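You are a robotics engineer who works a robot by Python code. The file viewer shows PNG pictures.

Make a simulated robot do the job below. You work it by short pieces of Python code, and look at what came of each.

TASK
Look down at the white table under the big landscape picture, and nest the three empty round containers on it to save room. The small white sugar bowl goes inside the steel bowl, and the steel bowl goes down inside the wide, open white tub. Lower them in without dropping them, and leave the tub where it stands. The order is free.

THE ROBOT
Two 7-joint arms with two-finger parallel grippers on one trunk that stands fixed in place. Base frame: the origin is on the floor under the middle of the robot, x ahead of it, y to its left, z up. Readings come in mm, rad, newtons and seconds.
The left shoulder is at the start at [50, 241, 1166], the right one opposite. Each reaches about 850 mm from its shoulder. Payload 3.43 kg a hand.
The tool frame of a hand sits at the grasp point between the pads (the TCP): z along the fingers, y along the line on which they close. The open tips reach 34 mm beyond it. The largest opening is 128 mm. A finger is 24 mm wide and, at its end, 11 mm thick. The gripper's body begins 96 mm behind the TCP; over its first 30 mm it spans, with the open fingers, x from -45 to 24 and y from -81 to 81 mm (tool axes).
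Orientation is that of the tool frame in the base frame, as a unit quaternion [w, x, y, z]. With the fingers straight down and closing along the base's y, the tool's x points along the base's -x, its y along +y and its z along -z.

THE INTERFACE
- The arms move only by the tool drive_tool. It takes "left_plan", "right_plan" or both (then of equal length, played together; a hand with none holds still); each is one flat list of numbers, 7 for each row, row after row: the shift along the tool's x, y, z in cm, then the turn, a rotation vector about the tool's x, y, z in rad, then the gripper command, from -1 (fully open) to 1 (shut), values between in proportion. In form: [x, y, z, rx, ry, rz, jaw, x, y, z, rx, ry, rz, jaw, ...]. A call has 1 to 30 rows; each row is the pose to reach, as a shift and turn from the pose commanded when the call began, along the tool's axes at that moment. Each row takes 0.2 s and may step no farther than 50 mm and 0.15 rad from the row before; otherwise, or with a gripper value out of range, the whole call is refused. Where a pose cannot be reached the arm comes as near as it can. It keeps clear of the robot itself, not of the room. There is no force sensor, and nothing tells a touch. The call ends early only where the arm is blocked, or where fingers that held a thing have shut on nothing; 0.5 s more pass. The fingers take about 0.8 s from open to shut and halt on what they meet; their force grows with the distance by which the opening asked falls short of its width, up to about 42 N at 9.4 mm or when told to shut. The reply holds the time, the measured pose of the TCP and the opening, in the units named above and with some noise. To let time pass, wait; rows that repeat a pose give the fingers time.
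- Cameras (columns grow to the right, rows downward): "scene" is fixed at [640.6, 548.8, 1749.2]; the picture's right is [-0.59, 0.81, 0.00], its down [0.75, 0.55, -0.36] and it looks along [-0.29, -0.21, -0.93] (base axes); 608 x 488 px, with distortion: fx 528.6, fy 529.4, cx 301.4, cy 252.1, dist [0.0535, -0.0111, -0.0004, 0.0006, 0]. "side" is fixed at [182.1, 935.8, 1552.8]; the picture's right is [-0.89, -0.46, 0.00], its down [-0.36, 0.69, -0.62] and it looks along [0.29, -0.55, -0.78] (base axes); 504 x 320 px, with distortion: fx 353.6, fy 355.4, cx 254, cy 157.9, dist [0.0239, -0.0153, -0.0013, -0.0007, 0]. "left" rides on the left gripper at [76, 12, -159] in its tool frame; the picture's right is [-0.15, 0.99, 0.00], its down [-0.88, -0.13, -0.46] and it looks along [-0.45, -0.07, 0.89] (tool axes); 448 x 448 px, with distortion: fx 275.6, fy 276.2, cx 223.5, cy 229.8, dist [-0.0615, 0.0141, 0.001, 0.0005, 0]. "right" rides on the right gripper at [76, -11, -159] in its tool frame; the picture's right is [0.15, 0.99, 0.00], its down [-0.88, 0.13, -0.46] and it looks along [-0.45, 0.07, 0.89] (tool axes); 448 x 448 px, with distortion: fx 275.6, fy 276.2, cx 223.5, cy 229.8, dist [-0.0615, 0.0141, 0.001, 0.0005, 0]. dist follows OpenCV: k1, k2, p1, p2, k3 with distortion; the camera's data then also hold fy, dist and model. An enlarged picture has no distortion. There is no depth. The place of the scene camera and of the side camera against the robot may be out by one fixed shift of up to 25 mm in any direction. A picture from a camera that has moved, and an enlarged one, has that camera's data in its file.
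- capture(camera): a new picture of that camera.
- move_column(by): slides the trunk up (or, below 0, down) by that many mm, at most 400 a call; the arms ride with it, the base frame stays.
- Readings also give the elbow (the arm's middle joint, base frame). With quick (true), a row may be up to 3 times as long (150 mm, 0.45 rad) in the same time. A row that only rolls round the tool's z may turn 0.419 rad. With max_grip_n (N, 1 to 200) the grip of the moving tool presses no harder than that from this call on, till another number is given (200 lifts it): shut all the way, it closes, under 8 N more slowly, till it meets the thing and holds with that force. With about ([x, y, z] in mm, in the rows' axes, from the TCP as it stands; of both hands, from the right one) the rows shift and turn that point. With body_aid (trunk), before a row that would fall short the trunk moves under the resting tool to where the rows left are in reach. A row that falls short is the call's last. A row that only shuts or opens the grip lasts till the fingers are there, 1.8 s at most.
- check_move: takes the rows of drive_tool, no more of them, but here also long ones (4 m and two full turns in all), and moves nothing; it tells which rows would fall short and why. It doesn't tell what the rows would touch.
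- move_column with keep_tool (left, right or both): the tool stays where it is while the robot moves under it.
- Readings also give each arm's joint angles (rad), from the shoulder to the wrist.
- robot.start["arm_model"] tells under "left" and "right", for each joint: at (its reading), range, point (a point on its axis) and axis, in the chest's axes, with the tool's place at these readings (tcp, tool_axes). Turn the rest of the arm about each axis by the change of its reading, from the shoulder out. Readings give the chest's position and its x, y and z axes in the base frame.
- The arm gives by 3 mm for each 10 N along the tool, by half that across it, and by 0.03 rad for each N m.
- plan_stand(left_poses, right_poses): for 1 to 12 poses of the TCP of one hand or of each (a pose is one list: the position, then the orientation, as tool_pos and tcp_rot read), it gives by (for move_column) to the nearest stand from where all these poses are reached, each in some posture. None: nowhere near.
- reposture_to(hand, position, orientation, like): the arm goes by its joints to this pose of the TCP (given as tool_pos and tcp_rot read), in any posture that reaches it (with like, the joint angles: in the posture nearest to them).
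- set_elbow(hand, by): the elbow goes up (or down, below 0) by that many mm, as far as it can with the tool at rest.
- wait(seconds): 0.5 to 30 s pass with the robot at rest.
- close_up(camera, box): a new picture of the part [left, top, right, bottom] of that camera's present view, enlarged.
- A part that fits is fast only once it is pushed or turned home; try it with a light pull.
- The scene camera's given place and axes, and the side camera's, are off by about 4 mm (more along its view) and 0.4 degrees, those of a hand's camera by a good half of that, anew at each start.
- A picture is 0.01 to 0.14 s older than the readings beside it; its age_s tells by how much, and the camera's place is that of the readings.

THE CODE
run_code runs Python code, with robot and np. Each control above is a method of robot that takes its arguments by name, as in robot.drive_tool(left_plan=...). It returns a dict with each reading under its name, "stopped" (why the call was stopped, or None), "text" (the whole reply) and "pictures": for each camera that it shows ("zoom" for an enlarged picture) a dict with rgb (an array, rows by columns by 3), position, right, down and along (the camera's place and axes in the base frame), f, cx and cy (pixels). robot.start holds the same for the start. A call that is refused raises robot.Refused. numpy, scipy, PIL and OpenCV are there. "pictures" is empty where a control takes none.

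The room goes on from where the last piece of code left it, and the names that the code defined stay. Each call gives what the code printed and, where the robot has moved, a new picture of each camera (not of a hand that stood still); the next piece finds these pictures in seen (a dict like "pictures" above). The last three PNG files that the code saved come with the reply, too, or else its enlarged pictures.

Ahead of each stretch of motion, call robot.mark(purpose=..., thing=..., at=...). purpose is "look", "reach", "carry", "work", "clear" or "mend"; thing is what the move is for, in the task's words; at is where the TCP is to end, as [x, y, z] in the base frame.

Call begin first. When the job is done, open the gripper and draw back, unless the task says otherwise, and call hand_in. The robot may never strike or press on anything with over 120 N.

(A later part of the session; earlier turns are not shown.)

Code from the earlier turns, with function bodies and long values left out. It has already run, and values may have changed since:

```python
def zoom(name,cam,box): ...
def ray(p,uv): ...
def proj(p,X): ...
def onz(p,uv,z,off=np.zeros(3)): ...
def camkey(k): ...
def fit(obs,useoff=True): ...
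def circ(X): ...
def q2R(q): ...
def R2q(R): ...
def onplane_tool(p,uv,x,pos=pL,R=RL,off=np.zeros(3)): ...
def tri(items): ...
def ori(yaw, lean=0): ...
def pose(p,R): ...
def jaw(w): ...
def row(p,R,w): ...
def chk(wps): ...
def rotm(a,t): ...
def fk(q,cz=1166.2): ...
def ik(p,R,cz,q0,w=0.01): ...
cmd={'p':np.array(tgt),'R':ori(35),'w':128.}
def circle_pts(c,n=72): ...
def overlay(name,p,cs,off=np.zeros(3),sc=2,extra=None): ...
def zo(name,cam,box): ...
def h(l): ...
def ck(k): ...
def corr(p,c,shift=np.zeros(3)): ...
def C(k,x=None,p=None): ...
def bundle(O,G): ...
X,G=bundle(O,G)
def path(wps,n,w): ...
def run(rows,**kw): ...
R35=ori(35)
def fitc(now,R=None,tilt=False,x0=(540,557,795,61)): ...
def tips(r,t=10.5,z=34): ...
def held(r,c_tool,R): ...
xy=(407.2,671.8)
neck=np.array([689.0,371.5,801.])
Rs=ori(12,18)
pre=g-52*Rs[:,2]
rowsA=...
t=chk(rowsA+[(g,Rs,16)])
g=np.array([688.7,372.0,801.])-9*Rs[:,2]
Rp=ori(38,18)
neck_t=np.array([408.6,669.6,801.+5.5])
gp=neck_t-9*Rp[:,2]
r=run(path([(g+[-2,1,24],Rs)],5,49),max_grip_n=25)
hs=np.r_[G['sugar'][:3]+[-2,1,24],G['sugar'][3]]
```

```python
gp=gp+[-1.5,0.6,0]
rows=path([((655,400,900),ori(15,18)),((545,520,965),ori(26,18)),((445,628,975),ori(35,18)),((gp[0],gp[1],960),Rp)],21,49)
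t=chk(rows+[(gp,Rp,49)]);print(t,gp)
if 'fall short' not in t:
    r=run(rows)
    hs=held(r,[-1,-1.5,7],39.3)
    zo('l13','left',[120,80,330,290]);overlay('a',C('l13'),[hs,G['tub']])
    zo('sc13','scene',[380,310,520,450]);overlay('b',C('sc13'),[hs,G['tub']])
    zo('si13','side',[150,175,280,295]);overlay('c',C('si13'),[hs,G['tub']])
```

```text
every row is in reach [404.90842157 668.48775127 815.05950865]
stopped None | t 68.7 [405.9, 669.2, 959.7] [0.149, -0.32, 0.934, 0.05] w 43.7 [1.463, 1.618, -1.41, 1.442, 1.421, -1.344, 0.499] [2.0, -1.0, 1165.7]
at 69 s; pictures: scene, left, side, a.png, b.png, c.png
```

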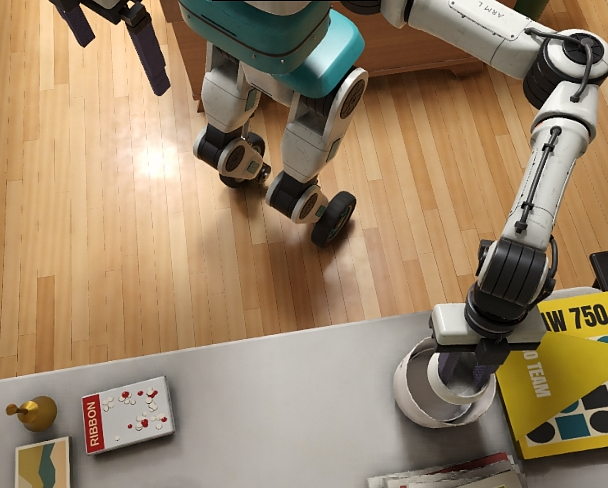

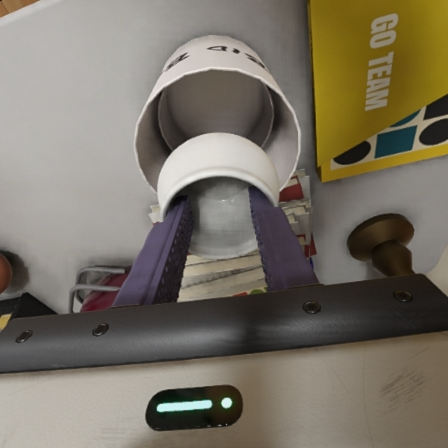

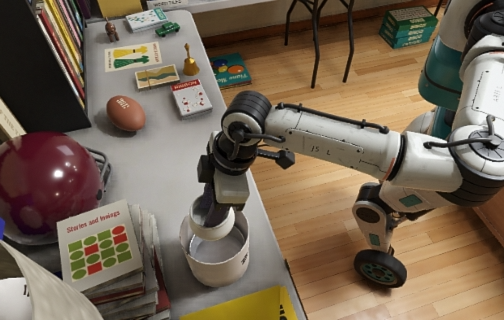

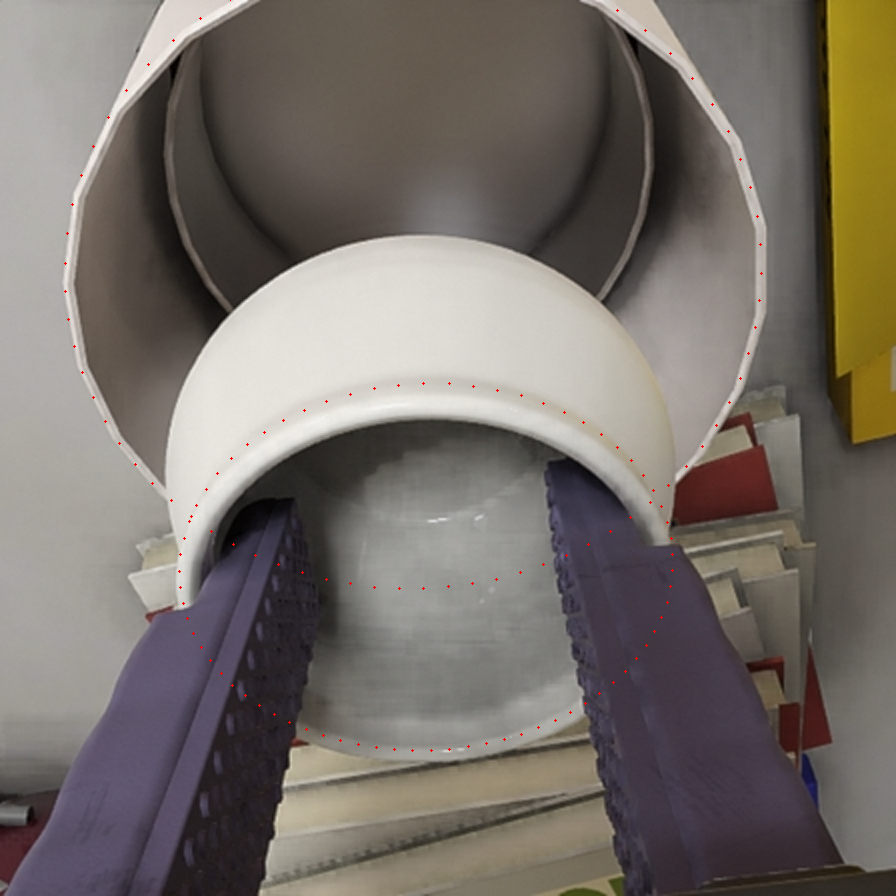

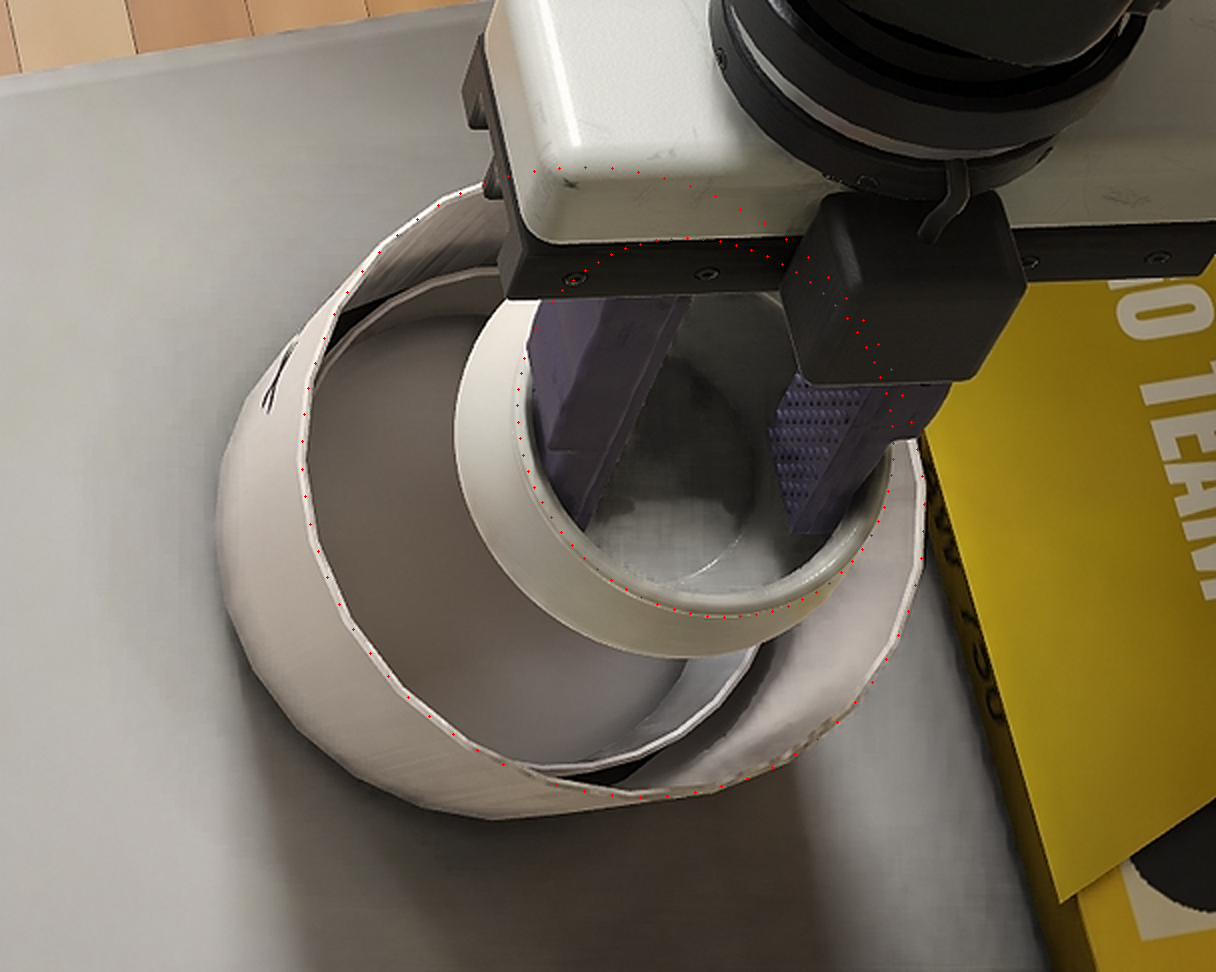

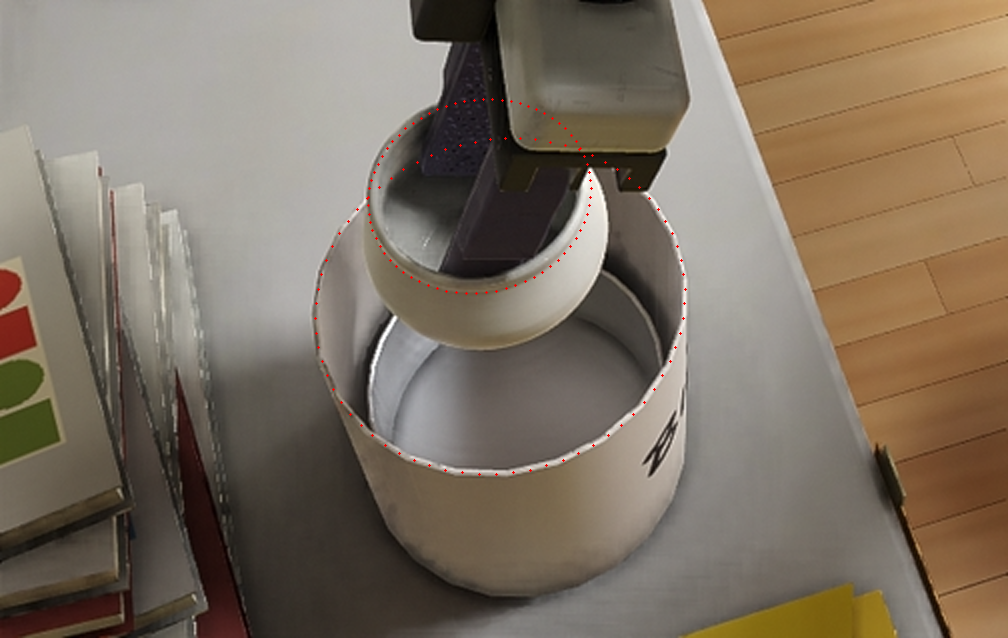

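```python
r=run(path([((gp[0],gp[1],813.5),Rp)],15,49))
print(r['chest axes'],fk(np.array(r['left_joint angles']),r['chest position'][2])[0])
hs=held(r,[-1,-1.5,7],39.3)
zo('l14','left',[120,80,330,290]);overlay('a',C('l14'),[hs,G['tub']])
zo('sc14','scene',[380,310,520,450]);overlay('b',C('sc14'),[hs,G['tub'],[408.6,669.5,798,61.2]])
```

```text
stopped None | t 71.9 [405.5, 669.2, 817.8] [0.15, -0.32, 0.934, 0.049] w 43.7 [1.201, 1.531, -1.599, 1.347, 1.477, -0.902, 0.552] [-0.5, -0.5, 1165.6]
[[1.0, 0.0, 0.0006], [0.0, 1.0, 0.0007], [-0.0006, -0.0007, 1.0]] [406.85687407 668.650219   816.28359238]
at 72 s; pictures: scene, left, side, a.png, b.png
```

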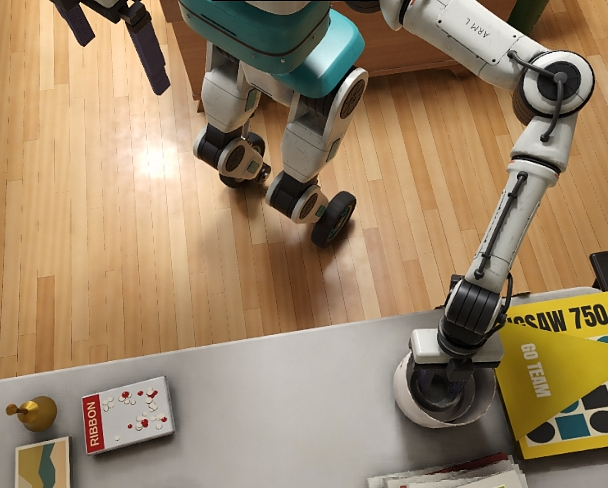

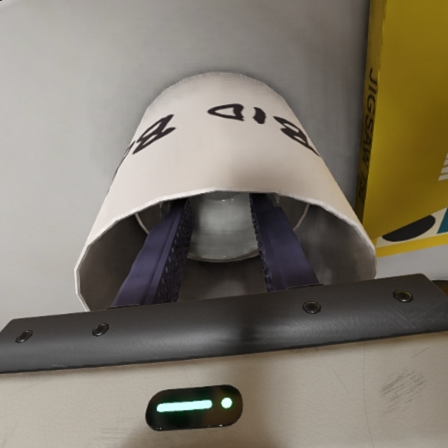

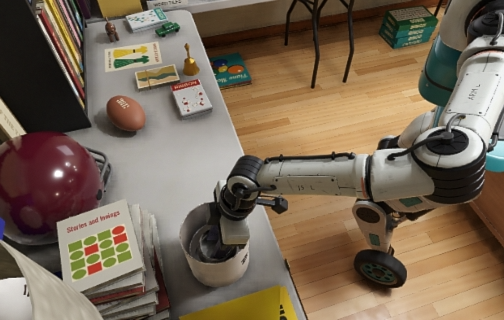

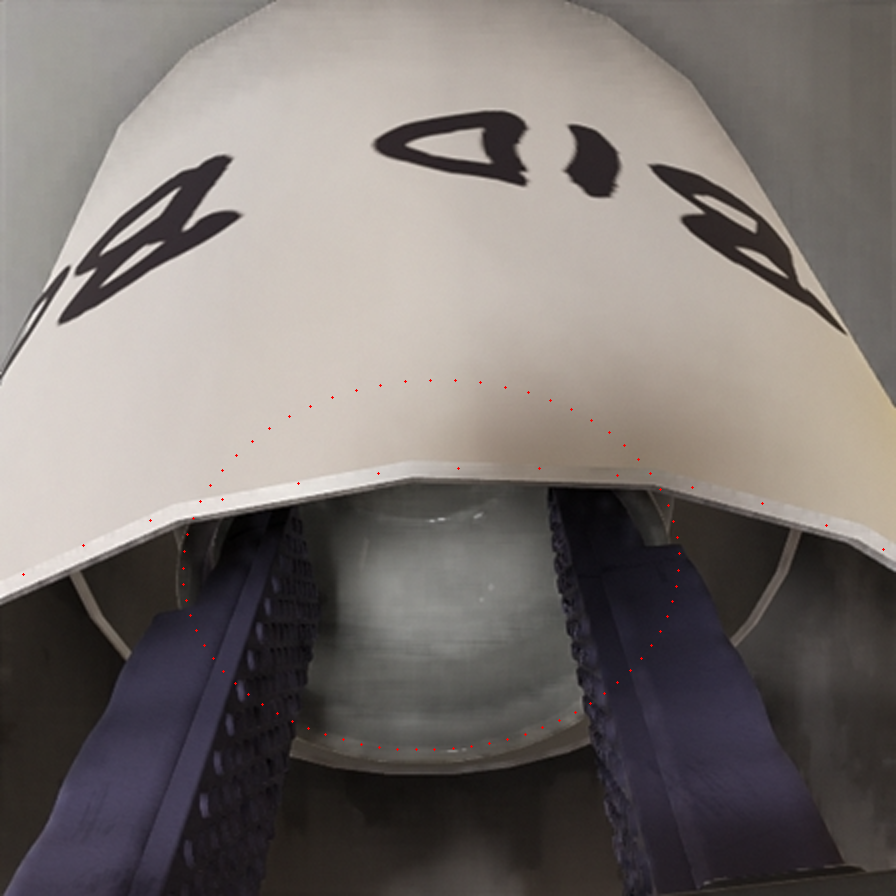

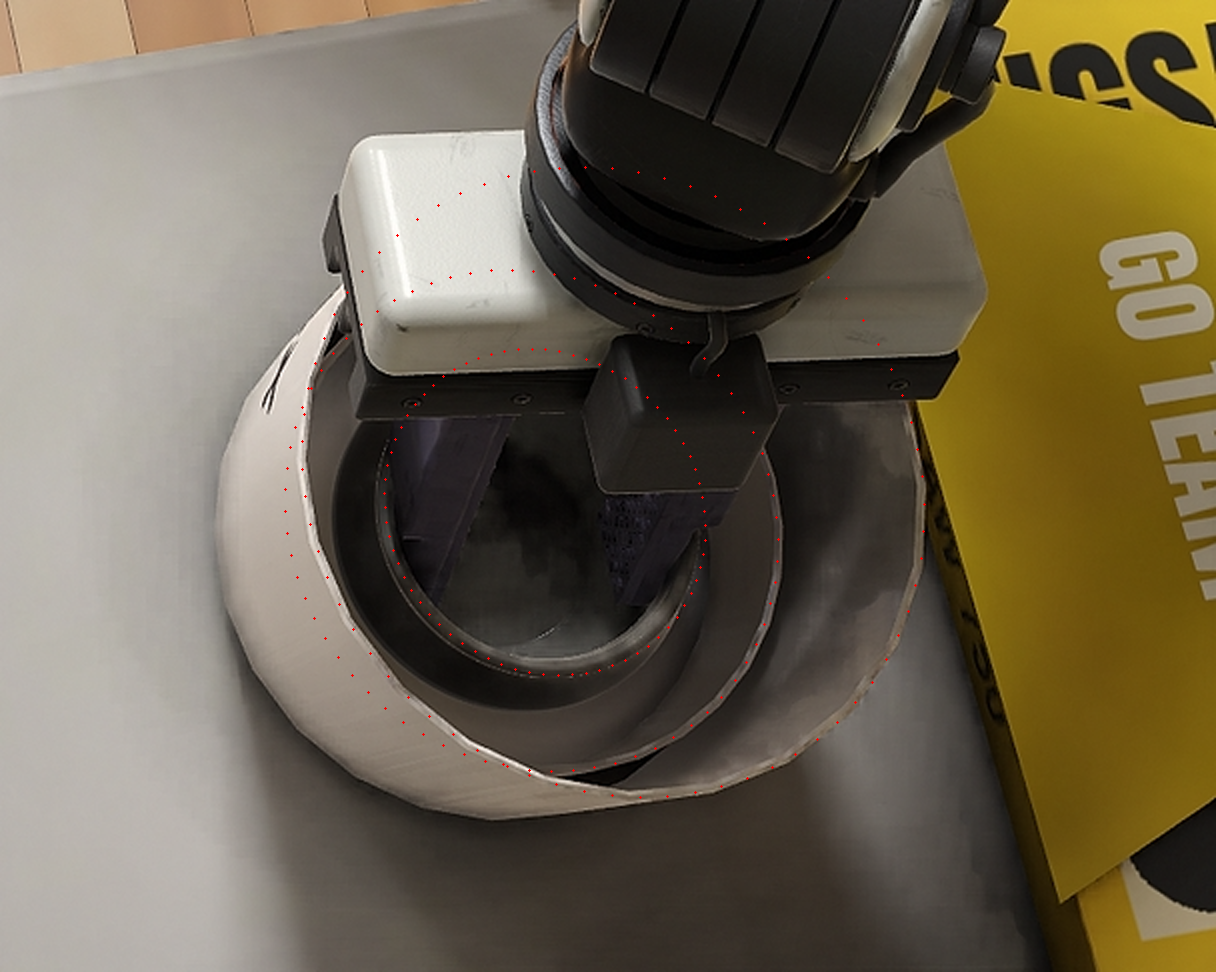

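```python
p0=np.array([gp[0],gp[1],816.5]);end=p0-215*Rp[:,2]
robot.mark(purpose='clear',thing='sugar bowl',at=[float(v) for v in end])
r=run([(cmd['p'],Rp,20)])
if r['left_gripper_width']<26:
    rows=path([(p0-25*Rp[:,2],Rp),(end,Rp)],13,20)
    rows=[(p,R,128 if p[2]>955 else 20) for p,R,w in rows]
    t=chk(rows);print(t)
    if 'fall short' not in t: r=run(rows)
sg=[408.8,669.9,810.5,39.3];sb=[408.6,669.5,798,61.2]
zo('sc15','scene',[380,310,520,450]);overlay('b',C('sc15'),[sg,G['tub'],sb])
zo('si15','side',[150,175,280,295]);overlay('c',C('si15'),[sg,G['tub'],sb])
```

```text
stopped None | t 73.1 [405.6, 668.4, 812.9] [0.147, -0.32, 0.935, 0.052] w 22.1 [1.196, 1.529, -1.602, 1.347, 1.47, -0.899, 0.557] [0.0, 0.0, 1165.4]
every row is in reach
stopped None | t 76.4 [352.3, 628.1, 1022.7] [0.148, -0.32, 0.935, 0.052] w 127.9 [1.543, 1.775, -1.292, 1.716, 1.436, -1.559, 0.585] [-0.5, -0.7, 1166.2]
at 76 s; pictures: scene, left, side, b.png, c.png
```

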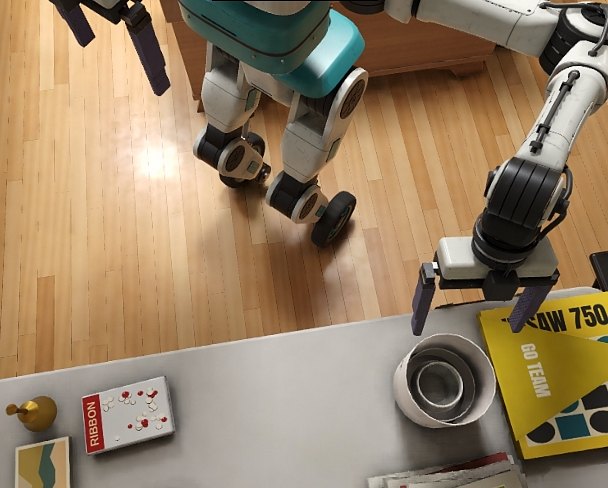

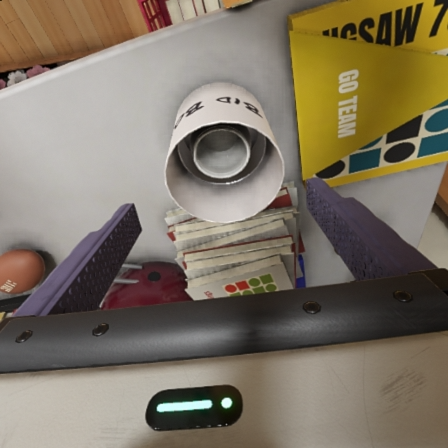

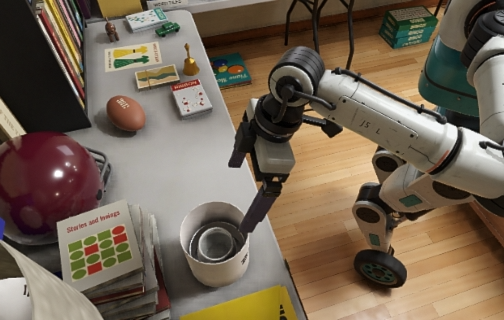

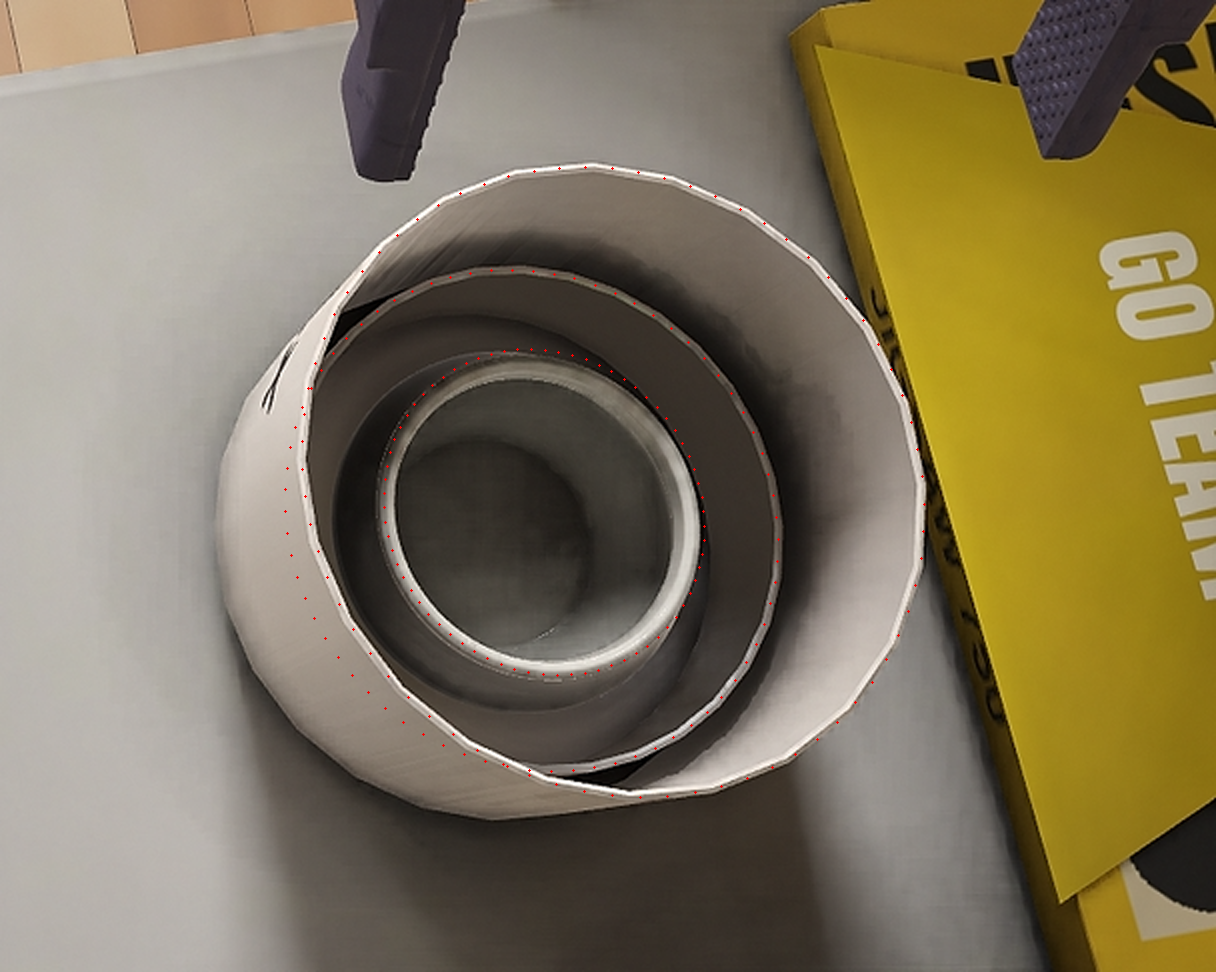

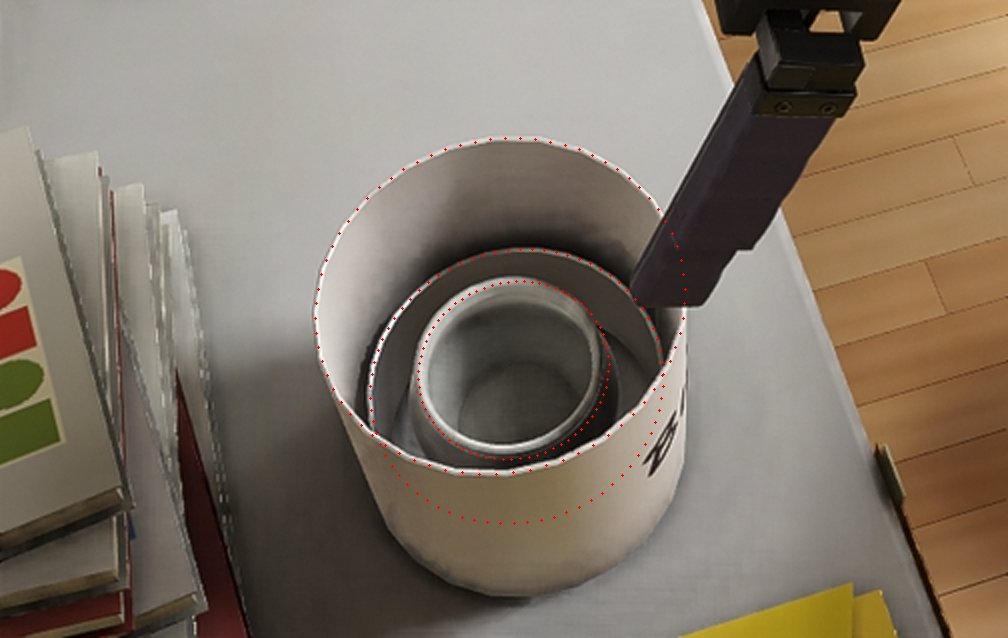

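Request:
hand_in()

```text
Handed in.
```

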